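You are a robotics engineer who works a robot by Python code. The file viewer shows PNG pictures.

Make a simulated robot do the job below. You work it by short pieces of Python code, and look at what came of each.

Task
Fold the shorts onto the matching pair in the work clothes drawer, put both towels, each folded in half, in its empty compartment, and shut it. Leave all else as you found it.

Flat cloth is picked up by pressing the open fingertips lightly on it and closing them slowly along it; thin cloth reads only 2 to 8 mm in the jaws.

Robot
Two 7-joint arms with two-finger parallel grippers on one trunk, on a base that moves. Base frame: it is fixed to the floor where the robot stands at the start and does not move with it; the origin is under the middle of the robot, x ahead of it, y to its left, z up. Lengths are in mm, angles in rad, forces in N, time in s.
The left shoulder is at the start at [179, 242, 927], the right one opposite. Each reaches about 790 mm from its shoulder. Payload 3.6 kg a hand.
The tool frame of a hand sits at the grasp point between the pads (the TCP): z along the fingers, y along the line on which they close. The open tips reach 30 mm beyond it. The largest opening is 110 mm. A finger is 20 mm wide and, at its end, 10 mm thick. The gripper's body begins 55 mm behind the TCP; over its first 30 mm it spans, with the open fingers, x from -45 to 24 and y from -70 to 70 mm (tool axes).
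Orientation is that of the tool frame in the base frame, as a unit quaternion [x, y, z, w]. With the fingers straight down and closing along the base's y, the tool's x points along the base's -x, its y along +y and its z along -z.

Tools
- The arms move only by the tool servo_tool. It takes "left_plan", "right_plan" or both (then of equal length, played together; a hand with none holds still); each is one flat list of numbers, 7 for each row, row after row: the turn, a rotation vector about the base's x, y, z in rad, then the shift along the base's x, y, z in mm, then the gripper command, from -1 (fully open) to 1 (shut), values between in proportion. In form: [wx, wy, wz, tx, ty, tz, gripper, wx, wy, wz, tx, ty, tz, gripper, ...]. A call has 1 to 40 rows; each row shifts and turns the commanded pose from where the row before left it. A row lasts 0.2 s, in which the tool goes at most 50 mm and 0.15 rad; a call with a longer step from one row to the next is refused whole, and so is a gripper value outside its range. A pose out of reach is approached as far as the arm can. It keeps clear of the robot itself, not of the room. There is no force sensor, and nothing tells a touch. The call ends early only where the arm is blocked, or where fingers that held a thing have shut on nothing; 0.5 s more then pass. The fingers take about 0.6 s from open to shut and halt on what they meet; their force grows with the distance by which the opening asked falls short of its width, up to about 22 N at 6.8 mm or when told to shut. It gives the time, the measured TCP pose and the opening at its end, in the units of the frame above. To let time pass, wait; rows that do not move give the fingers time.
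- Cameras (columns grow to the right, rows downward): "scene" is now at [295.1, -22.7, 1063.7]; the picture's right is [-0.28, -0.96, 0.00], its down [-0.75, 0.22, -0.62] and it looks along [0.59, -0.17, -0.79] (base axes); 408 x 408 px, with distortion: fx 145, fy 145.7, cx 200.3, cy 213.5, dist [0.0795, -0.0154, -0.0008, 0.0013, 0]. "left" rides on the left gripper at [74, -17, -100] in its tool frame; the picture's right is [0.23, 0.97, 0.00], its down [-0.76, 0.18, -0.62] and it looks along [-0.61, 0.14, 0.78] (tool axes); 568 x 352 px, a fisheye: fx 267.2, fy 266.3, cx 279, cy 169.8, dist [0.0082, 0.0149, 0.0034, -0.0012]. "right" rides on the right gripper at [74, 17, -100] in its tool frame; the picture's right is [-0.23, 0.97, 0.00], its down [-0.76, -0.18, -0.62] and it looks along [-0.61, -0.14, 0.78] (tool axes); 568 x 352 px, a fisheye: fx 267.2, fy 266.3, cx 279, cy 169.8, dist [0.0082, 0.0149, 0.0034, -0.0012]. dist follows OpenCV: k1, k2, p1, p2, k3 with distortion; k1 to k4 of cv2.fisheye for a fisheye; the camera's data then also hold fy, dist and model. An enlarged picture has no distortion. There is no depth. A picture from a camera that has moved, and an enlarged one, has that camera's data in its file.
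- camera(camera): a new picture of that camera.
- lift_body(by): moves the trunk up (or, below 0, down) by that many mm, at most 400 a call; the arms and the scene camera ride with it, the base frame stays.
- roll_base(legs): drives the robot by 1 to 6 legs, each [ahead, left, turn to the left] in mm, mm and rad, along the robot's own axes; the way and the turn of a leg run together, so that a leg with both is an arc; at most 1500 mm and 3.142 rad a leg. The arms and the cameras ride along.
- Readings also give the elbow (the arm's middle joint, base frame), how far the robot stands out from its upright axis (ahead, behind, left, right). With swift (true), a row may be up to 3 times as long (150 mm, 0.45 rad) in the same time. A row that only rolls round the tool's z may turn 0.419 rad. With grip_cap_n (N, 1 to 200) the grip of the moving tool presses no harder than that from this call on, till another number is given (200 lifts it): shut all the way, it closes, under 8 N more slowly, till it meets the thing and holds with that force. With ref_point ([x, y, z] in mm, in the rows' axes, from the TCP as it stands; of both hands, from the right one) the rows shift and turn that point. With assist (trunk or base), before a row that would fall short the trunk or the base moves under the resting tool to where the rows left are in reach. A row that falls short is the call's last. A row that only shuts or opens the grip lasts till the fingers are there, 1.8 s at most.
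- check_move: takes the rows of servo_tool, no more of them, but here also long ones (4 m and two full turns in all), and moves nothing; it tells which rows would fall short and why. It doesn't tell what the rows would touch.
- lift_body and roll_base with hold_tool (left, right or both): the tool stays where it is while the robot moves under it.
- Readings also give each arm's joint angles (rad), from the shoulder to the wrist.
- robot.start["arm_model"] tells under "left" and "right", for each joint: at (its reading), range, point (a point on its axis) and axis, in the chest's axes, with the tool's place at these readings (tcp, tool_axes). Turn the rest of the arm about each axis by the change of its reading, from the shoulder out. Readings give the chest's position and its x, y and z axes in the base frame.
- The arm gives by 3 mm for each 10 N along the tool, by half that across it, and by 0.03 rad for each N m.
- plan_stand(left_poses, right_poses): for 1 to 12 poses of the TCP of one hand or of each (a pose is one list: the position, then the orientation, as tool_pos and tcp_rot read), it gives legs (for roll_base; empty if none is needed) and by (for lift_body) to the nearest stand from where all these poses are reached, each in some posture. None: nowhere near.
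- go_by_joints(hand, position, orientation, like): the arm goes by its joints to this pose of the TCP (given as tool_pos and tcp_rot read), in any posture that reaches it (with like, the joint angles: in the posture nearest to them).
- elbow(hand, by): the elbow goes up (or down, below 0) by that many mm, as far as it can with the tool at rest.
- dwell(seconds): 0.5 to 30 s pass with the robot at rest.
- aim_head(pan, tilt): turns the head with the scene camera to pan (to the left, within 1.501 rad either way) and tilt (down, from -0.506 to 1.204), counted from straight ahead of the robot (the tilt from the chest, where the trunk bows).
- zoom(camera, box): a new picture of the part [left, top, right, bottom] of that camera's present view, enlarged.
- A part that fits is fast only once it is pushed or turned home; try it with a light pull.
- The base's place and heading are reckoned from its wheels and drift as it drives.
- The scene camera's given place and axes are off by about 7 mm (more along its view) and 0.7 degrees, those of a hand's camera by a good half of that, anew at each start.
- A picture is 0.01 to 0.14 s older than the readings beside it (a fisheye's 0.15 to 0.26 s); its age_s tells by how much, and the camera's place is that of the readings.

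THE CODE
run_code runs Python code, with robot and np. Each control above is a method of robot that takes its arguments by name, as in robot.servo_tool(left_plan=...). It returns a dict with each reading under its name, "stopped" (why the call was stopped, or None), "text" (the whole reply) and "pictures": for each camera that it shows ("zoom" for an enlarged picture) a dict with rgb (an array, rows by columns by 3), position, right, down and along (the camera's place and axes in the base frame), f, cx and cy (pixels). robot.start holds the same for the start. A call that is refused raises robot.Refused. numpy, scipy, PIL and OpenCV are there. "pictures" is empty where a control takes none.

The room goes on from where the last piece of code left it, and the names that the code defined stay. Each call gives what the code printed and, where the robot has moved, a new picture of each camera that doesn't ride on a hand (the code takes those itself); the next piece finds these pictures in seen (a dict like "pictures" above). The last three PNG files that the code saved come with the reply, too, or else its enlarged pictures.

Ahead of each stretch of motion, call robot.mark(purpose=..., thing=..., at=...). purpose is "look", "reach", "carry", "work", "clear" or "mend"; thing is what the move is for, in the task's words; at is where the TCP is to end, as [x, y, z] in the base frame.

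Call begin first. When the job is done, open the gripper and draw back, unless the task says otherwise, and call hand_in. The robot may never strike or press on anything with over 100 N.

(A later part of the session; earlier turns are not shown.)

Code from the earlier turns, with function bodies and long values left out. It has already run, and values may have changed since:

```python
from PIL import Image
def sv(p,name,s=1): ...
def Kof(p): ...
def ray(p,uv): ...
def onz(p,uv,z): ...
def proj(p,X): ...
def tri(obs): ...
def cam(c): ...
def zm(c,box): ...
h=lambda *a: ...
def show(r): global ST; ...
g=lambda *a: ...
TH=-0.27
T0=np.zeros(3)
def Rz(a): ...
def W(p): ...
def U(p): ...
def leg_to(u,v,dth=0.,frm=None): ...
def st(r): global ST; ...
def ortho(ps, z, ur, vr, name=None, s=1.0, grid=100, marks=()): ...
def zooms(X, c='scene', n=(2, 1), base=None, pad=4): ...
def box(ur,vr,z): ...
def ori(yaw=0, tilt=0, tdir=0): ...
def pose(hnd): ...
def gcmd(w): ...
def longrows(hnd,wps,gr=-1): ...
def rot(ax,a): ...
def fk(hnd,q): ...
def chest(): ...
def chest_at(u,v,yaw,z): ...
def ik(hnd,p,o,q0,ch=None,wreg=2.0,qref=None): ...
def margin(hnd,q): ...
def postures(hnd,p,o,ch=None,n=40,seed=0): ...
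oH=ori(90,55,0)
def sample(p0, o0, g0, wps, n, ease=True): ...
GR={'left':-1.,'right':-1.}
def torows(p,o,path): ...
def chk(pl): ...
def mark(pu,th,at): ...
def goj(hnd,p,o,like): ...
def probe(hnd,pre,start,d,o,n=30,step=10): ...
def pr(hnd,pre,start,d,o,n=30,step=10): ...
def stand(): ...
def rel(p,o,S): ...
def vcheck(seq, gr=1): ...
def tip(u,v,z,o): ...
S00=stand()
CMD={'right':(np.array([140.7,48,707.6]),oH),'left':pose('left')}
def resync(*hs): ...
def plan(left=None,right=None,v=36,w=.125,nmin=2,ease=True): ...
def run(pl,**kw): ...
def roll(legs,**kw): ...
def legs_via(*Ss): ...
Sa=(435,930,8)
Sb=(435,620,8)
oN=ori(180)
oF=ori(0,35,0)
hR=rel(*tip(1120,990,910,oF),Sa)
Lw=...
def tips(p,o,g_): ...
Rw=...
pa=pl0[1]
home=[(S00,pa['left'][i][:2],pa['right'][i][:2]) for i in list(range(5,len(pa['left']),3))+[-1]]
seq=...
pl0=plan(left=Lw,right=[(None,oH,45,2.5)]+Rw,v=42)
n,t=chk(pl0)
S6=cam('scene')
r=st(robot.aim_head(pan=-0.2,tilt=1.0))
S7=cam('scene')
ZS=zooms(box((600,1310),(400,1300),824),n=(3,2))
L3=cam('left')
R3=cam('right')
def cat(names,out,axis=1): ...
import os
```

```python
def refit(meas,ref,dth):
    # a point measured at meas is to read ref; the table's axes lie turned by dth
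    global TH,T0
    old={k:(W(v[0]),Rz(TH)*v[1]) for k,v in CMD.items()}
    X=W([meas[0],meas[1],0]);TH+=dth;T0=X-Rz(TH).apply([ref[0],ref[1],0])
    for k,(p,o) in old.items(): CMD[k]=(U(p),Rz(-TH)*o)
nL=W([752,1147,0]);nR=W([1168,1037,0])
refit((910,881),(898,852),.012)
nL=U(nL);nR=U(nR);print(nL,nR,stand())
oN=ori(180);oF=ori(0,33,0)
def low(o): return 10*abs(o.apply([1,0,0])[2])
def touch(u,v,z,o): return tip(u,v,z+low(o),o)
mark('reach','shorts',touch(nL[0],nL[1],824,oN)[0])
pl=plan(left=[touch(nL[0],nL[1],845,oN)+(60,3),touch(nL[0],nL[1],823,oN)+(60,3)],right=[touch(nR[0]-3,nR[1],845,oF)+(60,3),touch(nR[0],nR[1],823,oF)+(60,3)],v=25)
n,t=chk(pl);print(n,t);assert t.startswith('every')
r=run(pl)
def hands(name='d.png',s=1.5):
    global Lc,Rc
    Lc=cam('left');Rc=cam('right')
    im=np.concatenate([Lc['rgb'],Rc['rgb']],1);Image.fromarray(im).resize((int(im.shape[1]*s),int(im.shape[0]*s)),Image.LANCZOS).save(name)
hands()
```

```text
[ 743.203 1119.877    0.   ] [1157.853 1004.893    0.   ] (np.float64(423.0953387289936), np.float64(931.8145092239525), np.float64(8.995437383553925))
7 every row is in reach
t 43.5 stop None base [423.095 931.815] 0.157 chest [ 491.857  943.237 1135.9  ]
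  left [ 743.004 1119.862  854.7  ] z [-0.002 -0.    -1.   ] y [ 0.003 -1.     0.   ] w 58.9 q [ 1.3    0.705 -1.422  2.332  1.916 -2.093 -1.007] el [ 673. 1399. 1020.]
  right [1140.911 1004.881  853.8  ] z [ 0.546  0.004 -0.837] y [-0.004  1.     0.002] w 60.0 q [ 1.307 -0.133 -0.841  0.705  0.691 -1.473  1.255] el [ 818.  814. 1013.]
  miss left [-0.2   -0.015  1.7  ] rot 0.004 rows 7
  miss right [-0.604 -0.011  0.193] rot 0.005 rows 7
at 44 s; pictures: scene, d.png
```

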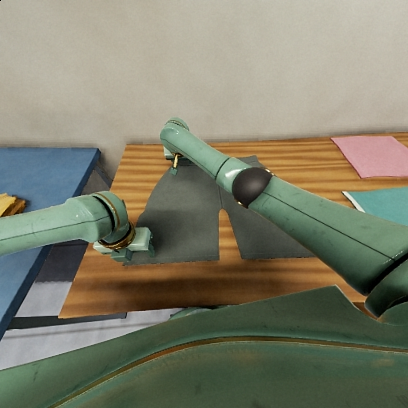

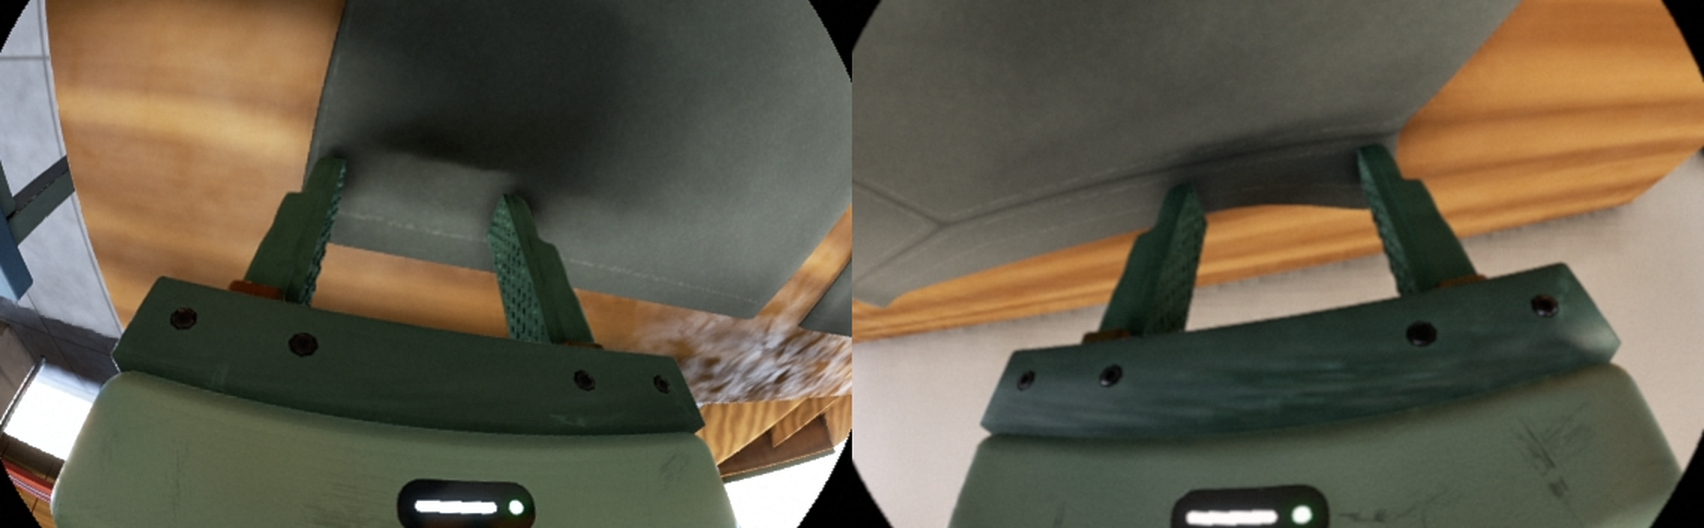

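```python
def nudge(left=None,right=None,n=2,wl=None,wr=None,**kw):
    a={}
    if left is not None: a['left']=[(CMD['left'][0]+left,None,wl)]
    if right is not None: a['right']=[(CMD['right'][0]+right,None,wr)]
    return run(plan(**a,nmin=n,ease=False),**kw)
def lag(k): return (pose(k)[0]-CMD[k][0])
def close(hs=('left','right'),step=7,shift=None):
    rows={}
    w0=max(ST[k+'_gripper_width'] for k in hs);n=int(np.ceil((w0-13)/step))
    for k in hs:
        ws=list(np.linspace(ST[k+'_gripper_width'],13,n+1)[1:])+[0,0]
        d=np.zeros(3) if not shift or k not in shift else np.array(shift[k],float)
        rows[k+'_plan']=[float(x) for i,w_ in enumerate(ws) for x in [0,0,0,*(Rz(TH).apply(d)/n if i<n else [0,0,0]),gcmd(w_)]]
        CMD[k]=(CMD[k][0]+d,CMD[k][1]);GR[k]=1.
    r=st(robot.servo_tool(**rows));print({k:lag(k) for k in hs});return r
r=nudge(left=[0,0,-.5],right=[0,0,-3])
if lag('right')[2]<1.2: r=nudge(right=[0,0,-2])
print(lag('left'),lag('right'))
mark('work','shorts',CMD['left'][0])
if lag('right')[2]>1.0: r=close()
hands()
```

```text
t 44.2 stop None base [423.095 931.815] 0.157 chest [ 491.857  943.237 1135.9  ]
  left [ 743.004 1119.862  854.8  ] z [-0.002 -0.    -1.   ] y [ 0.003 -1.     0.   ] w 58.9 q [ 1.3    0.705 -1.422  2.332  1.916 -2.093 -1.007] el [ 673. 1399. 1020.]
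  right [1140.157 1004.993  851.1  ] z [ 0.546  0.004 -0.837] y [-0.004  1.     0.002] w 60.0 q [ 1.304 -0.134 -0.845  0.703  0.688 -1.466  1.255] el [ 818.  814. 1012.]
  miss left [-0.2   -0.015  2.3  ] rot 0.004 rows 2
  miss right [-1.357  0.1    0.493] rot 0.005 rows 2
t 44.9 stop None base [423.095 931.815] 0.157 chest [ 491.638  943.283 1136.   ]
  left [ 742.907 1119.837  854.6  ] z [ 0.  0. -1.] y [ 0.003 -1.     0.   ] w 58.9 q [ 1.299  0.705 -1.422  2.33   1.915 -2.093 -1.007] el [ 673. 1399. 1020.]
  right [1140.615 1005.217  850.   ] z [ 0.548  0.005 -0.836] y [-0.006  1.     0.002] w 60.0 q [ 1.304 -0.136 -0.846  0.695  0.686 -1.457  1.253] el [ 818.  815. 1013.]
  miss right [-0.899  0.324  1.393] rot 0.007 rows 2
[-0.296 -0.04   2.1  ] [-0.899  0.324  1.393]
t 52.6 stop None base [423.095 931.815] 0.157 chest [ 491.592  943.064 1136.   ]
  left [ 743.009 1119.45   854.8  ] z [ 0.006  0.001 -1.   ] y [ 0.003 -1.    -0.001] w 6.1 q [ 1.3    0.705 -1.422  2.334  1.908 -2.091 -1.005] el [ 673. 1399. 1020.]
  right [1139.842 1005.013  850.1  ] z [ 0.548  0.004 -0.836] y [-0.001  1.     0.003] w 8.7 q [ 1.3   -0.134 -0.845  0.705  0.682 -1.461  1.258] el [ 817.  814. 1011.]
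{'left': array([-0.194, -0.427,  2.3  ]), 'right': array([-1.673,  0.12 ,  1.493])}
at 53 s; pictures: scene, d.png
```

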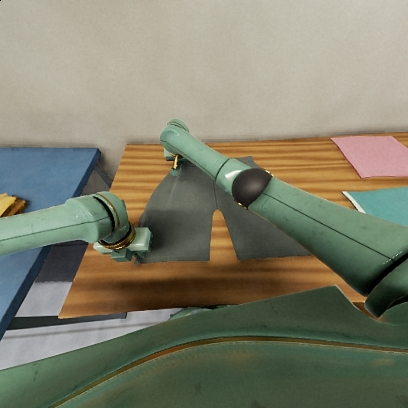

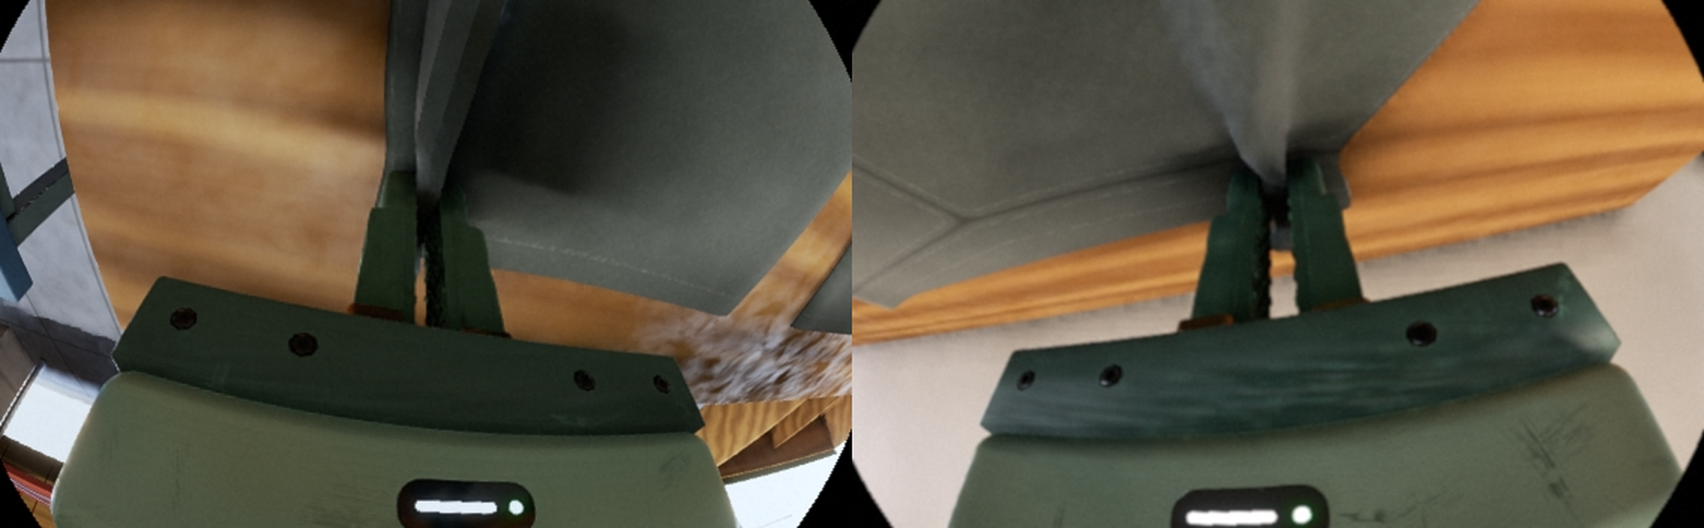

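```python
def top(ur=(580,1320),vr=(400,1320),z=825,n=(3,2),name='o.png',s=1.1,grid=50,marks=()):
    global ZS
    ZS=zooms(box(ur,vr,z),n=n);return ortho(ZS,z,ur,vr,name,s=s,grid=grid,marks=marks)
_=top()
sv(zm('scene',[90,200,210,290]),'a.png',2)
```

```text
at 53 s; pictures: o.png, a.png
```

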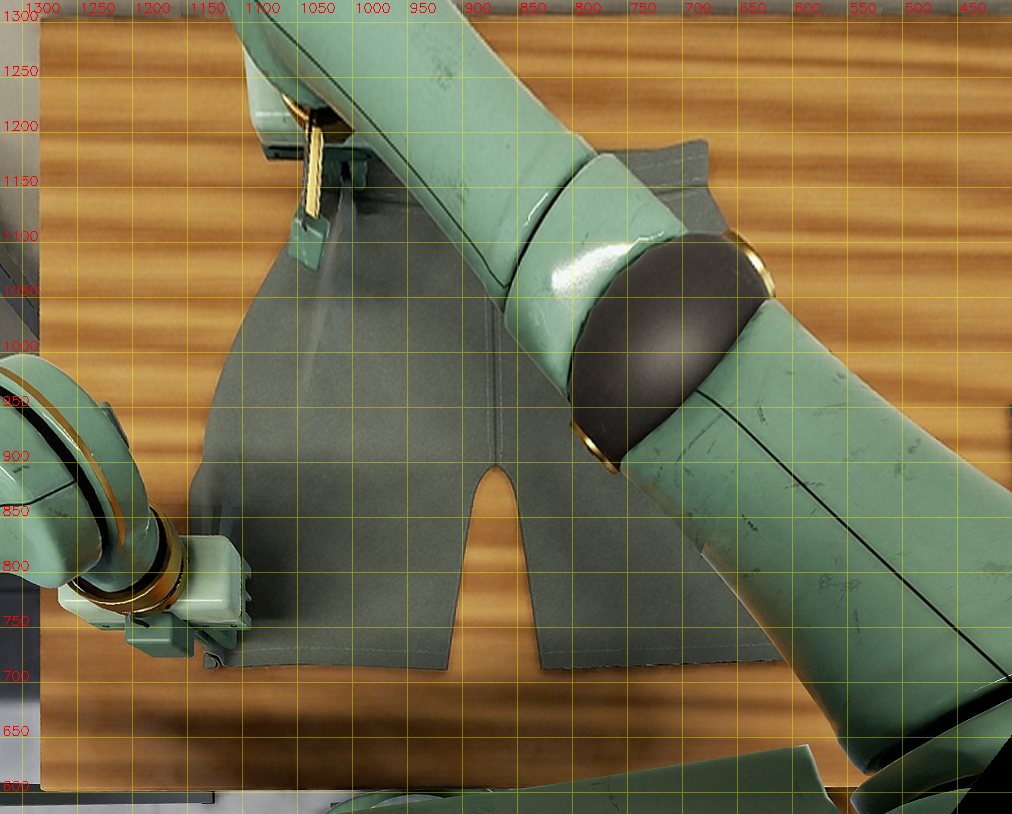

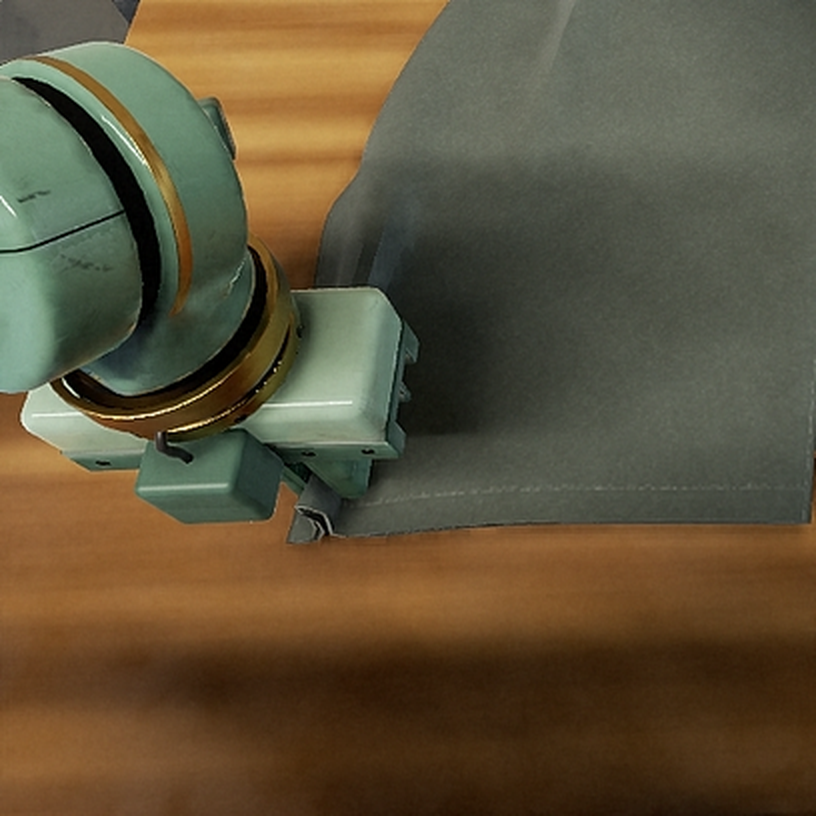

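```python
Sa=stand();cN,cF=871,874;RN,RF=249,131
def ride(po,S1,S2):
    d=Rz(np.radians(S2[2]-S1[2]));return d.apply(po[0]-[S1[0],S1[1],0])+[S2[0],S2[1],0],d*po[1]
for Sb in[(423,712,9),(423,680,11),(423,660,13),(410,690,9)]:
    a=tip(752,cN+125,824+212,oN);b=tip(1152,cF+108,824+72,oF)
    a2=ride(a,Sa,Sb);b2=ride(b,Sa,Sb)
    seq=[(Sa,tip(745,cN+215,824+120,oN),tip(1156,cF+122,824+42,oF)),(Sa,a,b),(Sb,tip(745,cN-215,824+120,oN),tip(1156,cF-122,824+42,oF)),(Sb,tip(743,cN-RN,836,oN),tip(1158,cF-RF,838,oF))]
    print(Sb,a2[0].round(),b2[0].round(),vcheck(seq))
```

```text
(423, 712, 9) [ 752.  776. 1066.] [1136.  762.  921.] left hand would fall short: row 4 (row 4: the arm would meet the other arm; short by 79.0 mm and 0.0 rad; the last pose is in reach with the trunk moved by 100.0 mm; with assist the robot looks for a place from which the rows are in reach)
(423, 680, 11) [ 749.  756. 1066.] [1133.  755.  921.] every row is in reach
(423, 660, 13) [ 747.  747. 1066.] [1130.  760.  921.] every row is in reach
(410, 690, 9) [ 739.  754. 1066.] [1123.  740.  921.] left hand would fall short: row 3, 4 (row 3: the arm would meet the other arm; short by 20.0 mm and 0.0 rad; the last pose is in reach with the trunk moved by 100.0 mm; with assist the robot looks for a place from which the rows are in reach)
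at 53 s; pictures: scene
```

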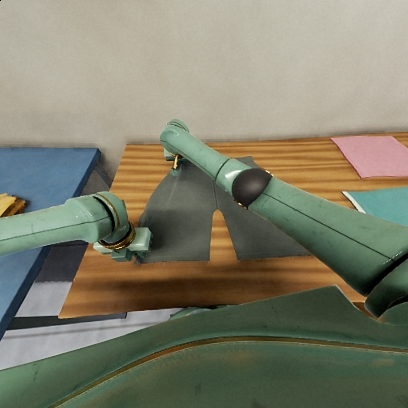

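```python
a=tip(752,cN+125,824+212,oN);b=tip(1152,cF+108,824+72,oF)
mark('work','shorts',tip(743,cN-RN,836,oN)[0])
pl=plan(left=[tip(744,cN+238,824+60,oN),tip(747,cN+195,824+148,oN),a],right=[tip(1157,cF+127,824+25,oF),tip(1155,cF+118,824+52,oF),b],v=24)
n,t=chk(pl);print(n,t);assert t.startswith('every')
r=run(pl)
sv(cam('scene'),'s.png',2.5);hands()
ok=ST['left_gripper_width']>2 and ST['right_gripper_width']>2
print(ok)
```

```text
11 every row is in reach
t 55.7 stop None base [423.095 931.815] 0.157 chest [ 492.269  943.242 1136.4  ]
  left [ 751.816  996.322 1066.5  ] z [ 0.  0. -1.] y [-0.001 -1.     0.   ] w 6.1 q [ 1.995  0.251 -1.347  2.065  2.623 -2.112 -0.716] el [ 761. 1281. 1209.]
  right [1134.93   981.688  922.   ] z [ 0.547  0.001 -0.837] y [-0.001  1.     0.001] w 8.7 q [ 1.307 -0.044 -0.752  0.988  0.819 -1.784  1.339] el [ 827.  786. 1013.]
  miss left [-0.184  0.322  0.5  ] rot 0.001 rows 11
  miss right [-0.73  -0.312  0.84 ] rot 0.003 rows 11
True
at 56 s; pictures: scene, s.png, d.png
```

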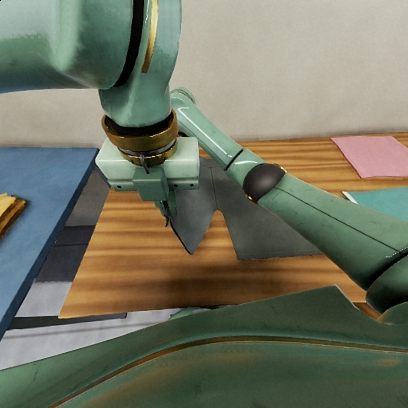

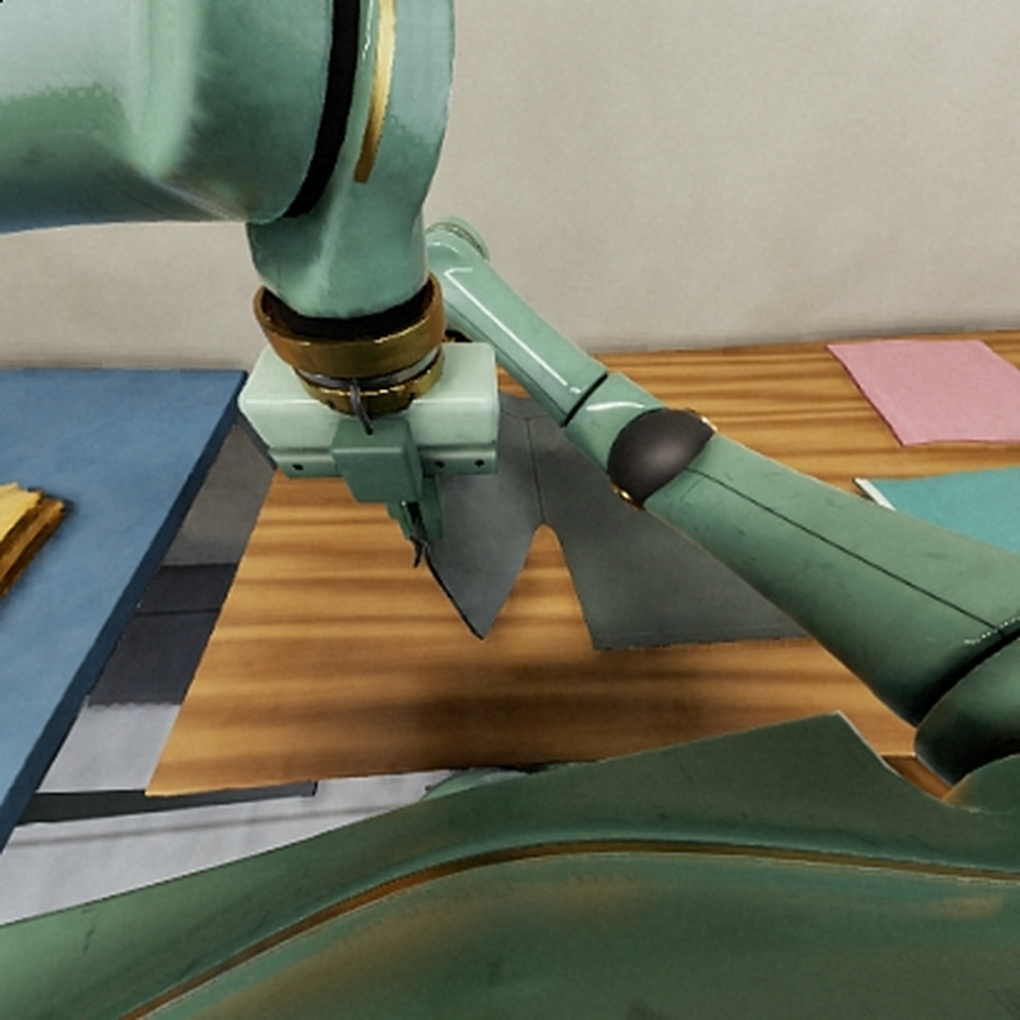

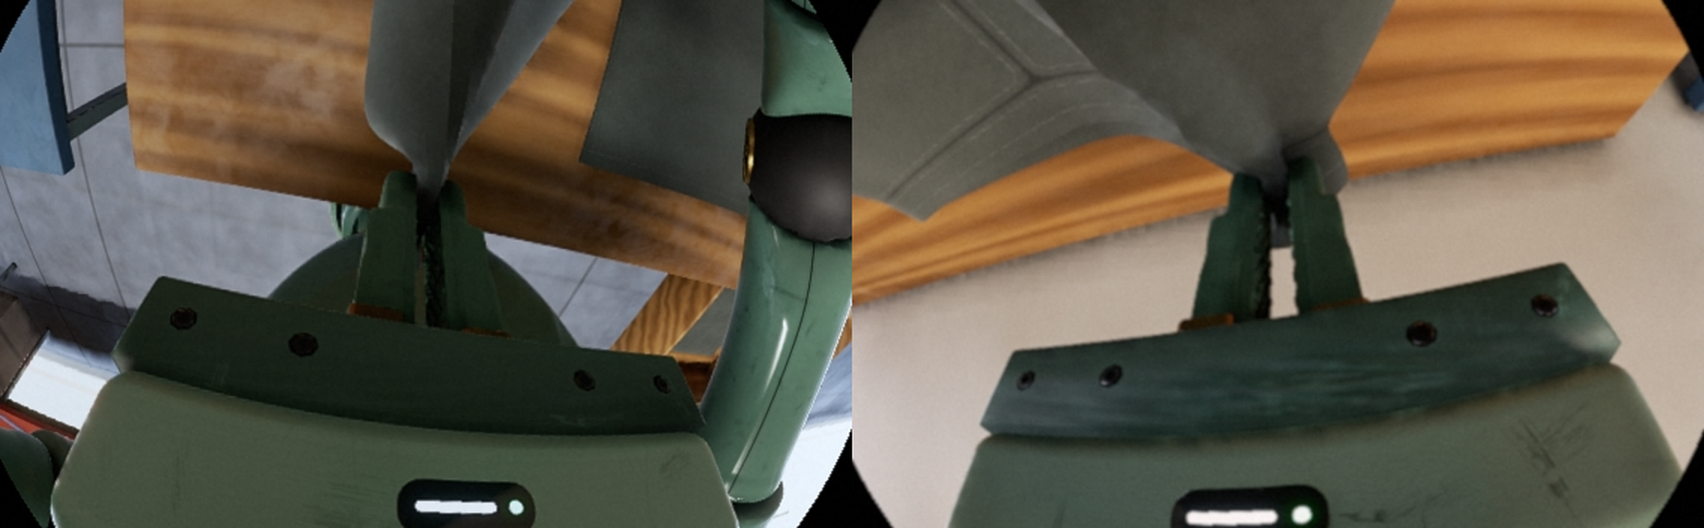

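```python
r=roll(legs_via((423,662,13)))
sv(cam('scene'),'s.png',2.5);hands()
_=top(vr=(250,1200))
```

```text
t 58.5 stop None base [417.832 661.732] 0.233 chest [ 488.575  677.401 1136.1  ]
  left [ 743.503  749.946 1066.1  ] z [ 0.  0. -1.] y [ 0.076 -0.997  0.   ] w 6.1 q [ 1.995  0.251 -1.347  2.065  2.623 -2.112 -0.716] el [ 731. 1034. 1209.]
  right [1126.043  764.533  921.9  ] z [ 0.547  0.044 -0.836] y [-0.077  0.997  0.002] w 8.7 q [ 1.307 -0.045 -0.754  0.986  0.819 -1.782  1.339] el [ 835.  545. 1013.]
at 60 s; pictures: scene, s.png, d.png, o.png
```

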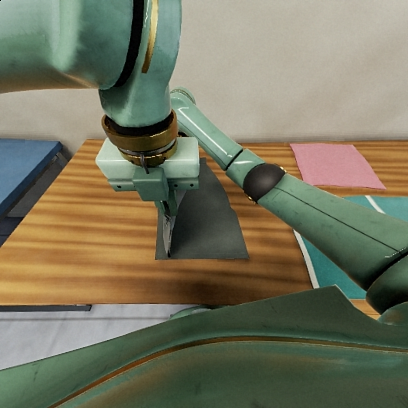

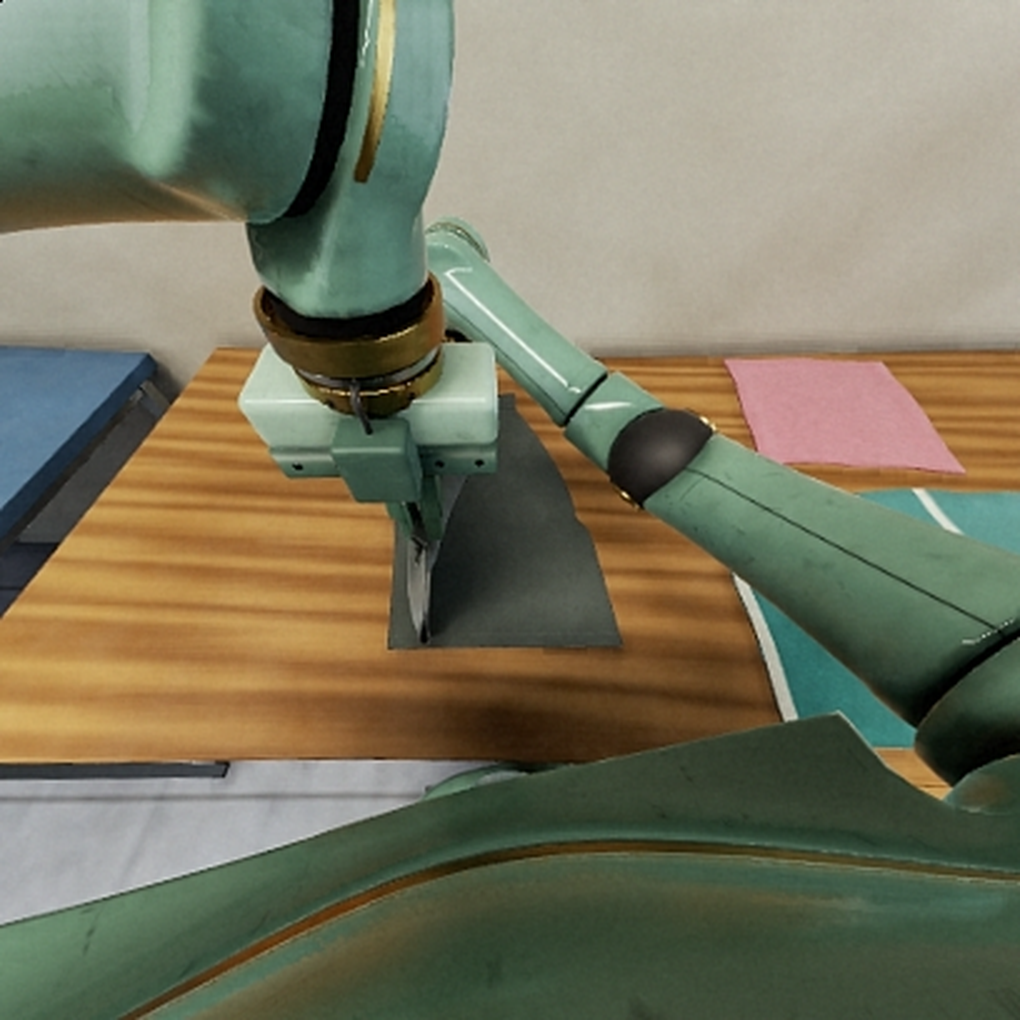

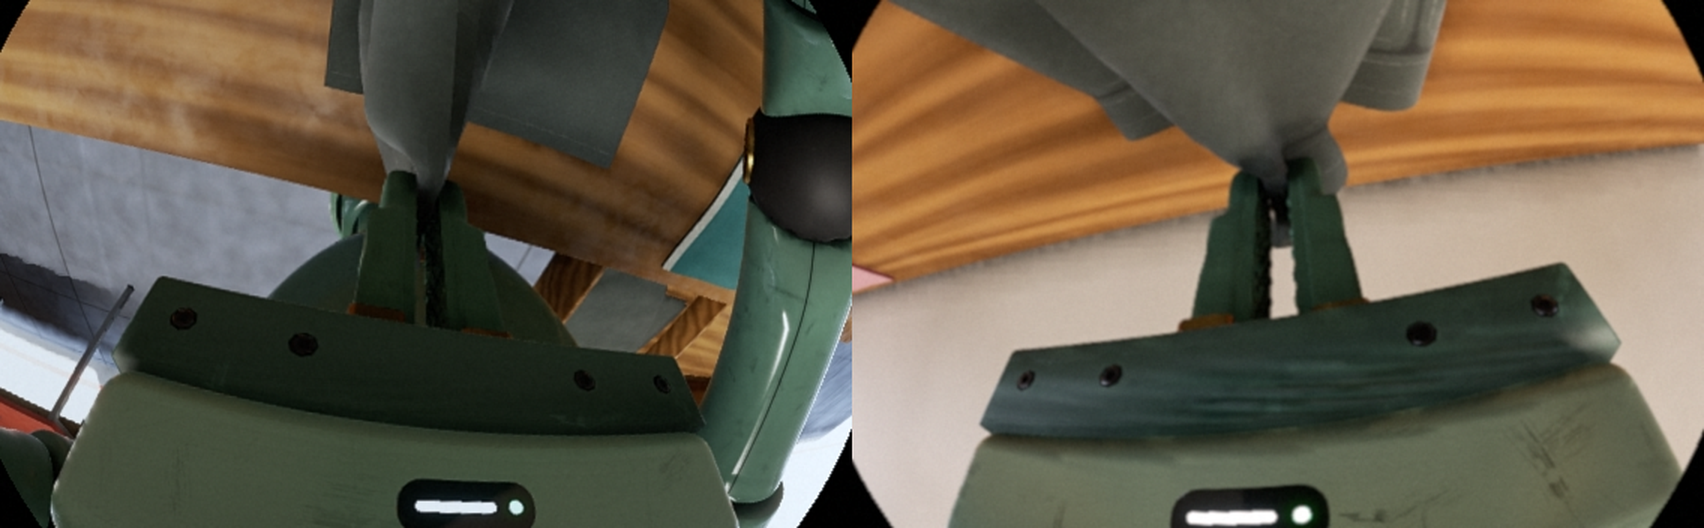

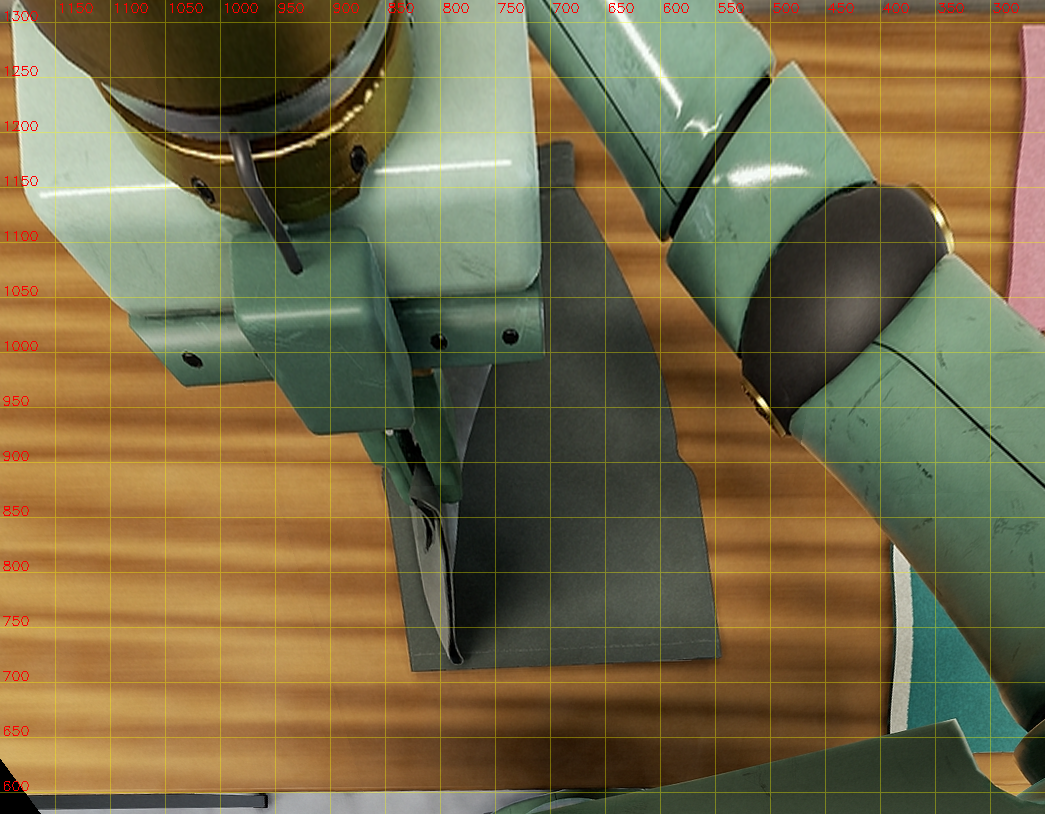

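```python
def T3(u,v,z,o,w=None,t=None): return tip(u,v,z,o)+(w,t)
pl=plan(left=[T3(746,800,1030,oN),T3(748,800,1003,oN),T3(750,728,950,oN),T3(751,660,885,oN),T3(751,624,838,oN)],
        right=[T3(1145,775,900,oF),T3(1147,775,895,oF),T3(1150,767,880,oF),T3(1152,760,858,oF),T3(1153,756,840,oF)],v=22)
n,t=chk(pl);print(n,t);assert t.startswith('every')
r=run(pl)
sv(cam('scene'),'s.png',2.5);hands()
_=top(vr=(400,1000),s=1.3,n=(2,2))
```

```text
16 every row is in reach
t 63.1 stop None base [417.826 662.145] 0.233 chest [ 488.774  677.04  1135.8  ]
  left [750.807 623.112 868.2  ] z [-0.001  0.006 -1.   ] y [-0.005 -1.    -0.006] w 6.1 q [ 1.466 -0.147 -1.583  1.768  1.972 -2.051 -0.784] el [ 751.  911. 1041.]
  right [1137.039  754.61   865.6  ] z [ 0.543  0.006 -0.84 ] y [-0.006  1.     0.003] w 8.7 q [ 1.276 -0.059 -0.798  0.838  0.714 -1.599  1.335] el [ 829.  549. 1003.]
  miss left [-0.193 -0.888  0.2  ] rot 0.008 rows 16
  miss right [ 0.378 -1.39   0.44 ] rot 0.007 rows 16
at 64 s; pictures: scene, s.png, d.png, o.png
```

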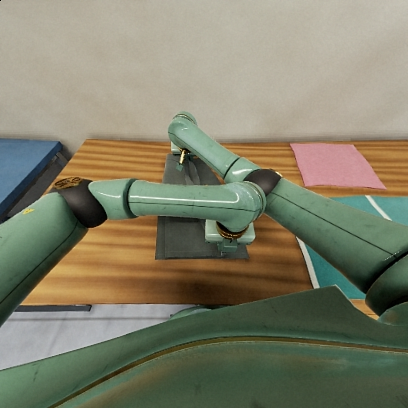

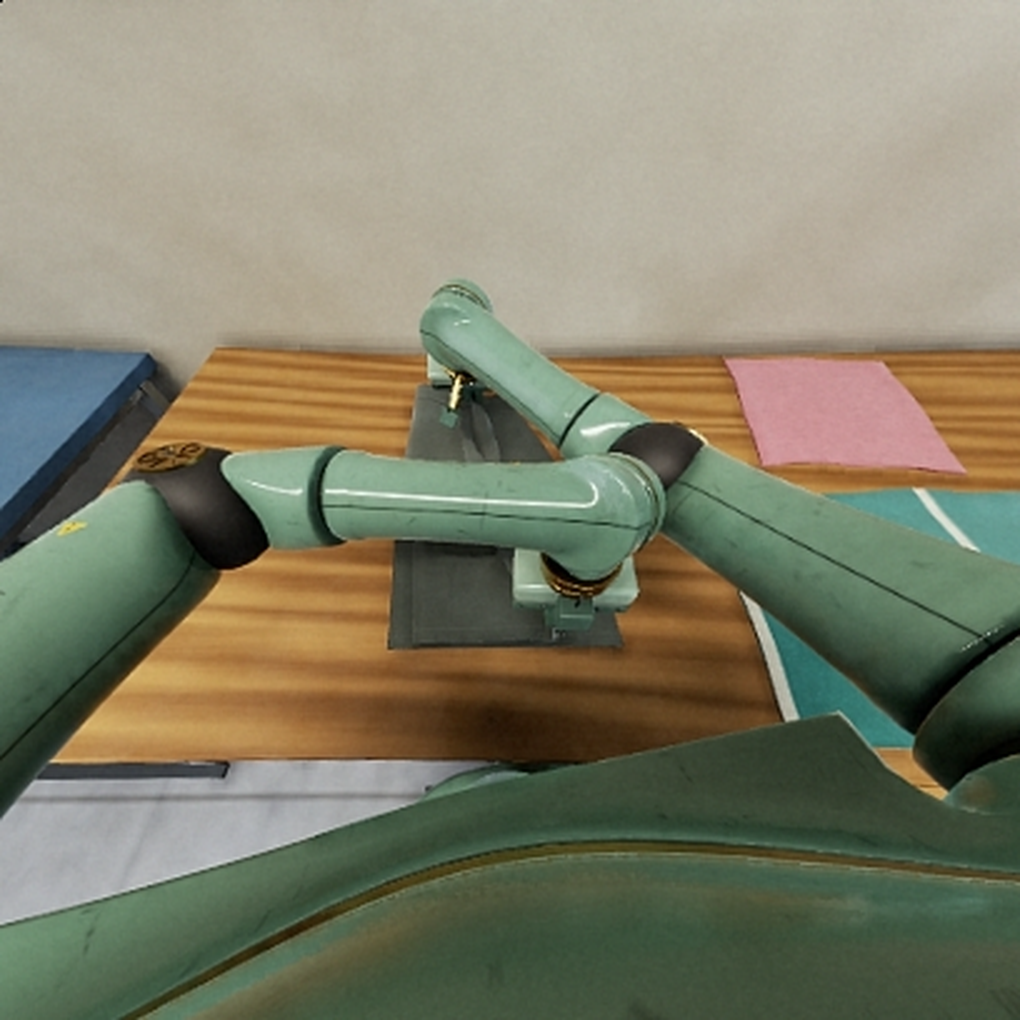

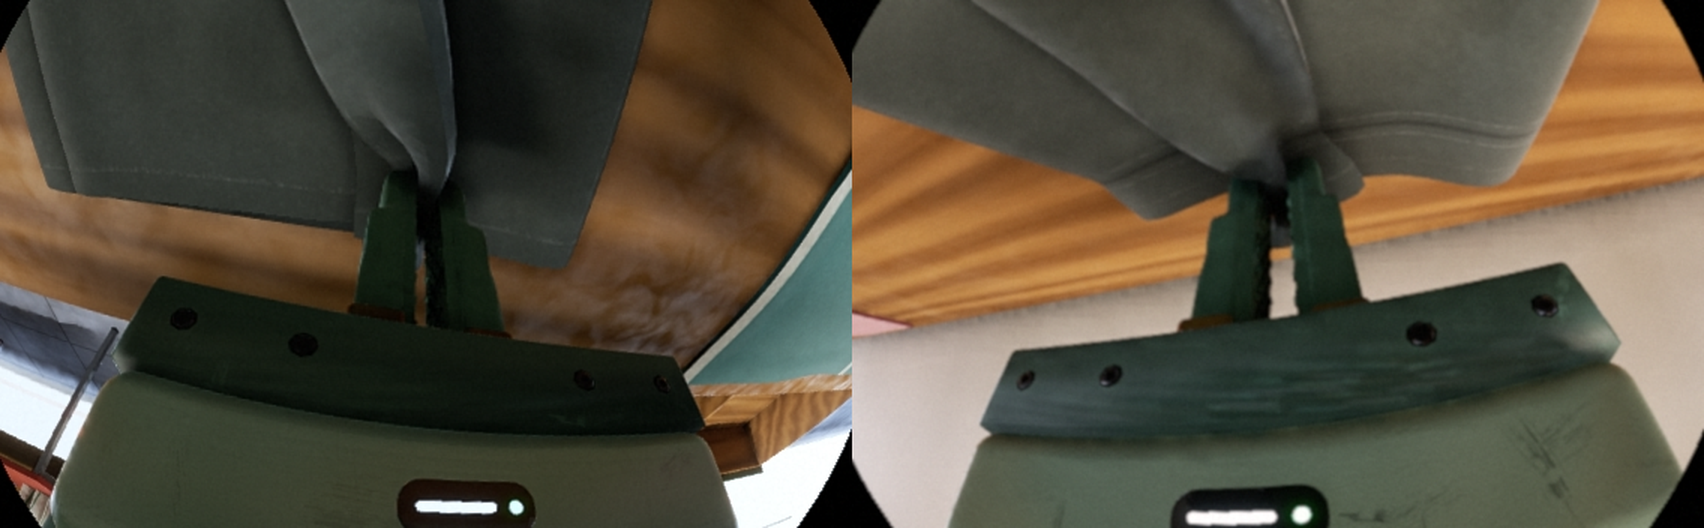

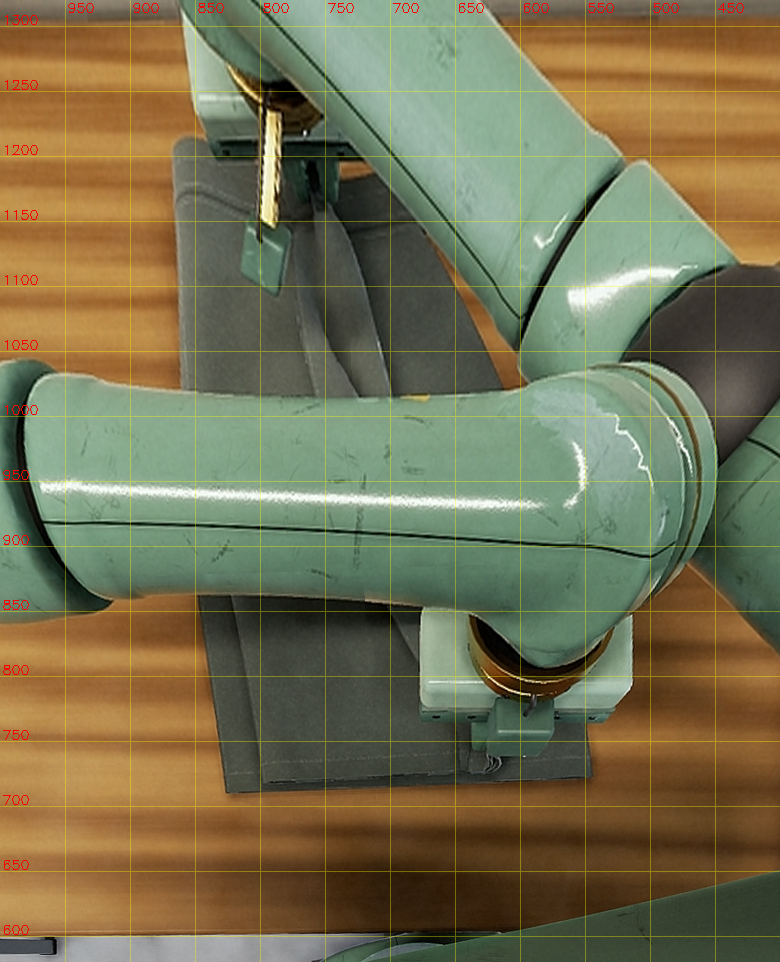

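```python
mark('clear','shorts',CMD['left'][0]+[0,0,5])
r=run(plan(left=[(CMD['left'][0]+[0,0,5],None,100)],right=[(CMD['right'][0]+[0,0,5],None,100)],nmin=4,ease=False))
hands()
_=top(vr=(400,1000),s=1.3,n=(2,2))
```

```text
t 65.0 stop None base [417.826 662.145] 0.233 chest [ 488.774  677.04  1135.8  ]
  left [751.432 623.484 873.4  ] z [-0.001  0.004 -1.   ] y [-0.003 -1.    -0.004] w 100.3 q [ 1.48  -0.147 -1.576  1.773  1.986 -2.051 -0.78 ] el [ 753.  912. 1045.]
  right [1137.369  755.318  870.   ] z [ 0.541  0.001 -0.841] y [0.004 1.    0.004] w 99.8 q [ 1.286 -0.066 -0.792  0.831  0.717 -1.613  1.344] el [ 829.  551. 1006.]
  miss left [ 0.432 -0.516  0.4  ] rot 0.005 rows 4
  miss right [ 0.708 -0.682 -0.16 ] rot 0.007 rows 4
at 65 s; pictures: scene, d.png, o.png
```

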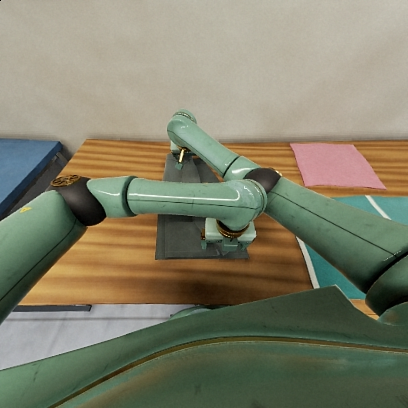

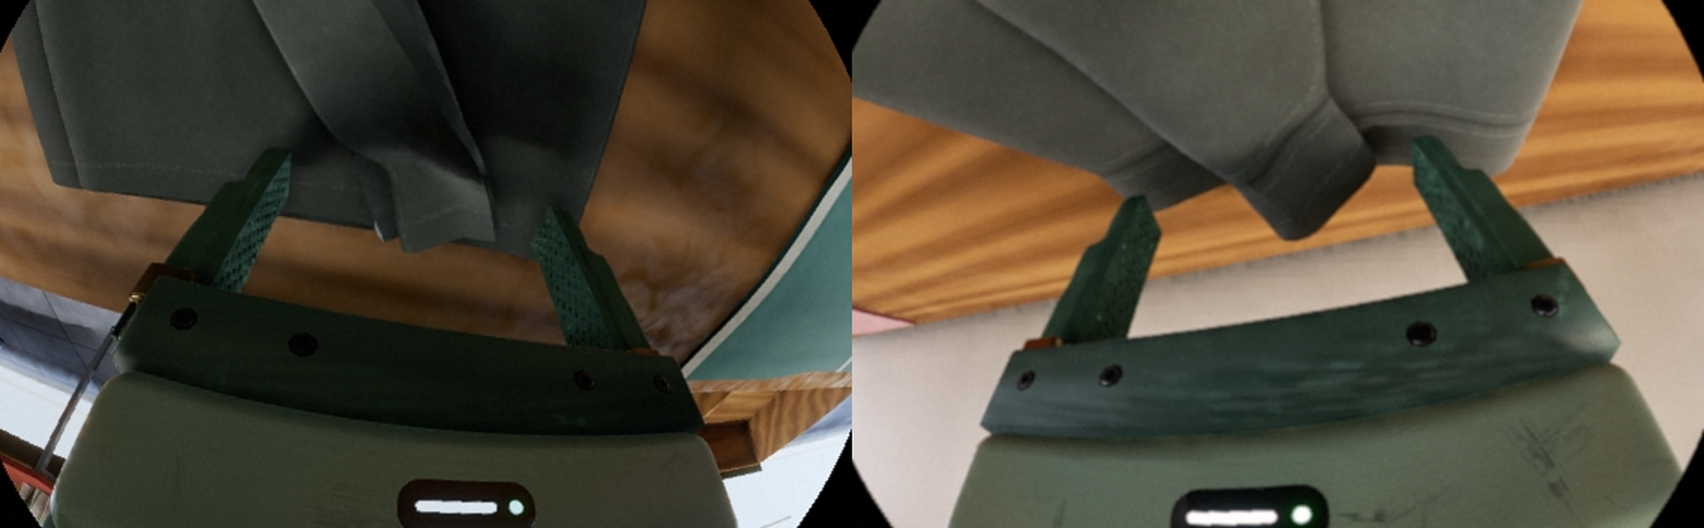

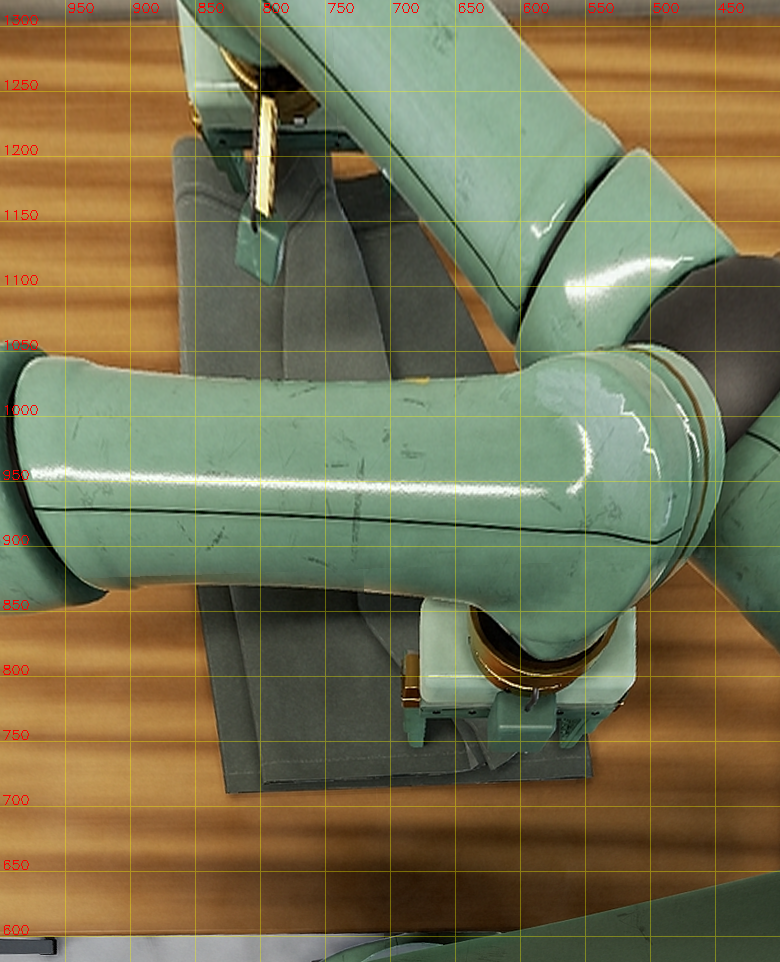

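```python
oS=ori(-90,30,-90);print(oS.apply([0,0,1]),oS.apply([1,0,0]))
mark('mend','shorts',tip(950,820,865,oS)[0])
pl=plan(left=[T3(755,640,885,oN),T3(775,740,900,ori(-160,10,-90)),T3(850,830,895,ori(-125,20,-90),110),T3(950,820,865,oS,110)],
        right=[T3(1140,750,890,oF),T3(1090,600,920,ori(25,25,0)),T3(1000,440,930,ori(60,10,0)),T3(930,370,930,ori(90),60)],v=42)
n,t=chk(pl);print(n,t);assert t.startswith('every')
r=run(pl)
hands()
_=top(vr=(400,1000),s=1.3,n=(2,2),z=830)
```

```text
[ 0.    -0.5   -0.866] [-0.     0.866 -0.5  ]
18 every row is in reach
t 69.3 stop None base [417.826 662.145] 0.233 chest [ 488.703  676.918 1135.8  ]
  left [949.352 834.465 891.5  ] z [-0.004 -0.502 -0.865] y [ 1.    -0.001 -0.004] w 109.9 q [ 1.403  0.41  -1.223  1.356  2.121 -1.641 -0.464] el [ 702. 1078. 1035.]
  right [930.233 369.188 960.   ] z [ 0.001  0.002 -1.   ] y [-1.     0.003 -0.001] w 60.3 q [ 0.911  1.225 -0.485  1.993  2.377 -2.449  0.206] el [ 724.  187. 1060.]
  miss left [-0.648 -0.535  0.519] rot 0.004 rows 18
  miss right [ 0.233 -0.812  0.   ] rot 0.004 rows 18
at 69 s; pictures: scene, d.png, o.png
```

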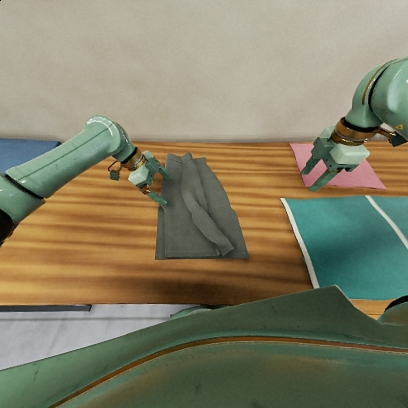

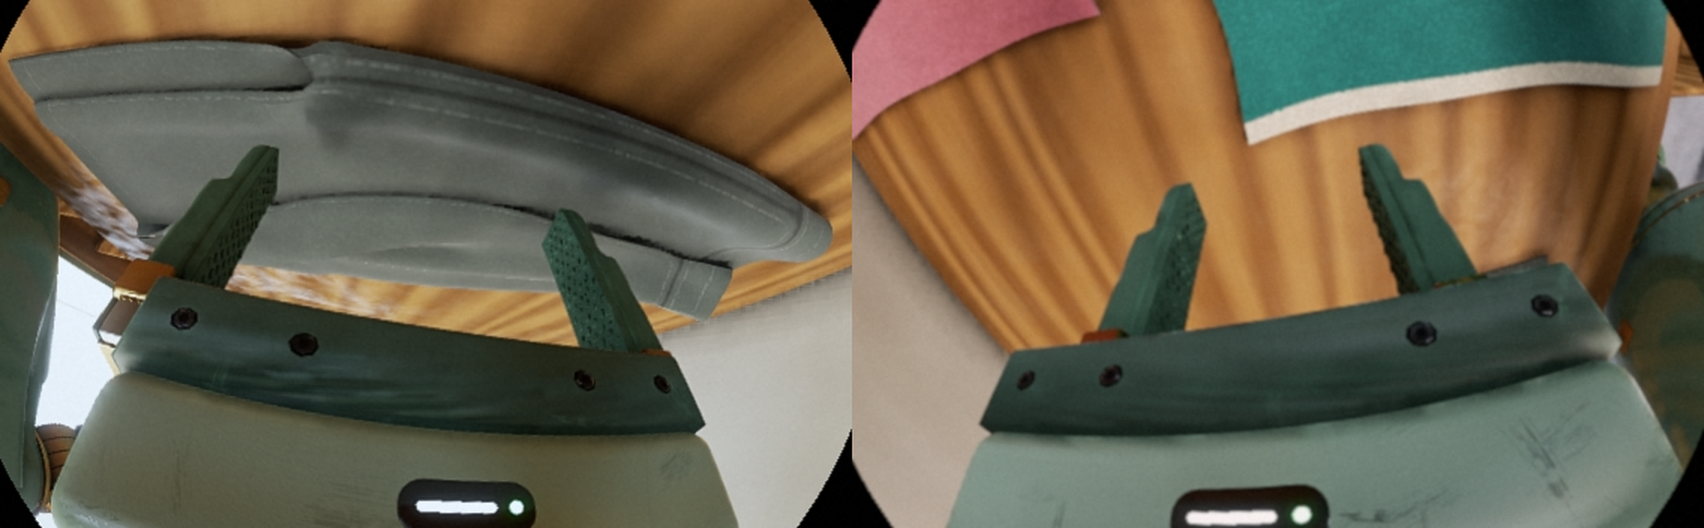

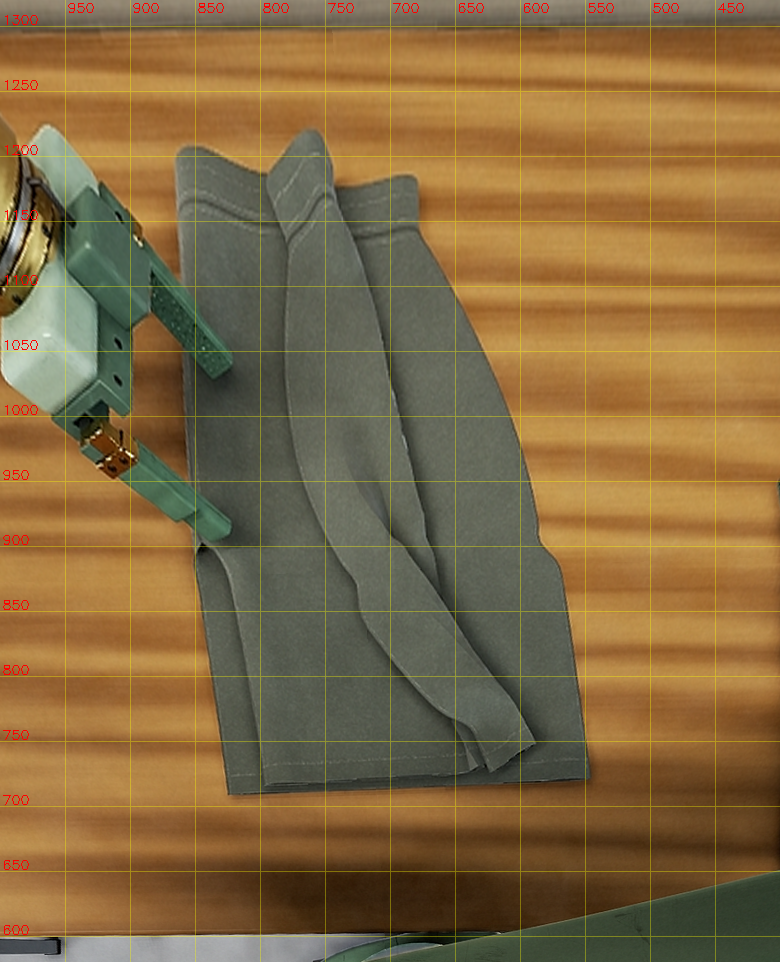

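```python
mark('mend','shorts',touch(950,545,832,oS)[0])
r=run(plan(left=[touch(950,808,827,oS)],v=12))
print(lag('left'))
hands()
```

```text
t 70.4 stop None base [417.826 662.145] 0.233 chest [ 488.245  676.693 1136.1  ]
  left [949.65  822.754 859.5  ] z [-0.001 -0.502 -0.865] y [ 1.    -0.001 -0.001] w 109.9 q [ 1.346  0.374 -1.229  1.319  2.046 -1.585 -0.51 ] el [ 702. 1067. 1018.]
  right [929.892 369.304 960.3  ] z [ 0.001  0.002 -1.   ] y [-1.     0.003 -0.001] w 60.3 q [ 0.911  1.225 -0.487  1.993  2.377 -2.449  0.206] el [ 724.  187. 1060.]
  miss left [-0.35  -0.246  1.519] rot 0.002 rows 3
[-0.35  -0.246  1.519]
at 70 s; pictures: scene, d.png
```

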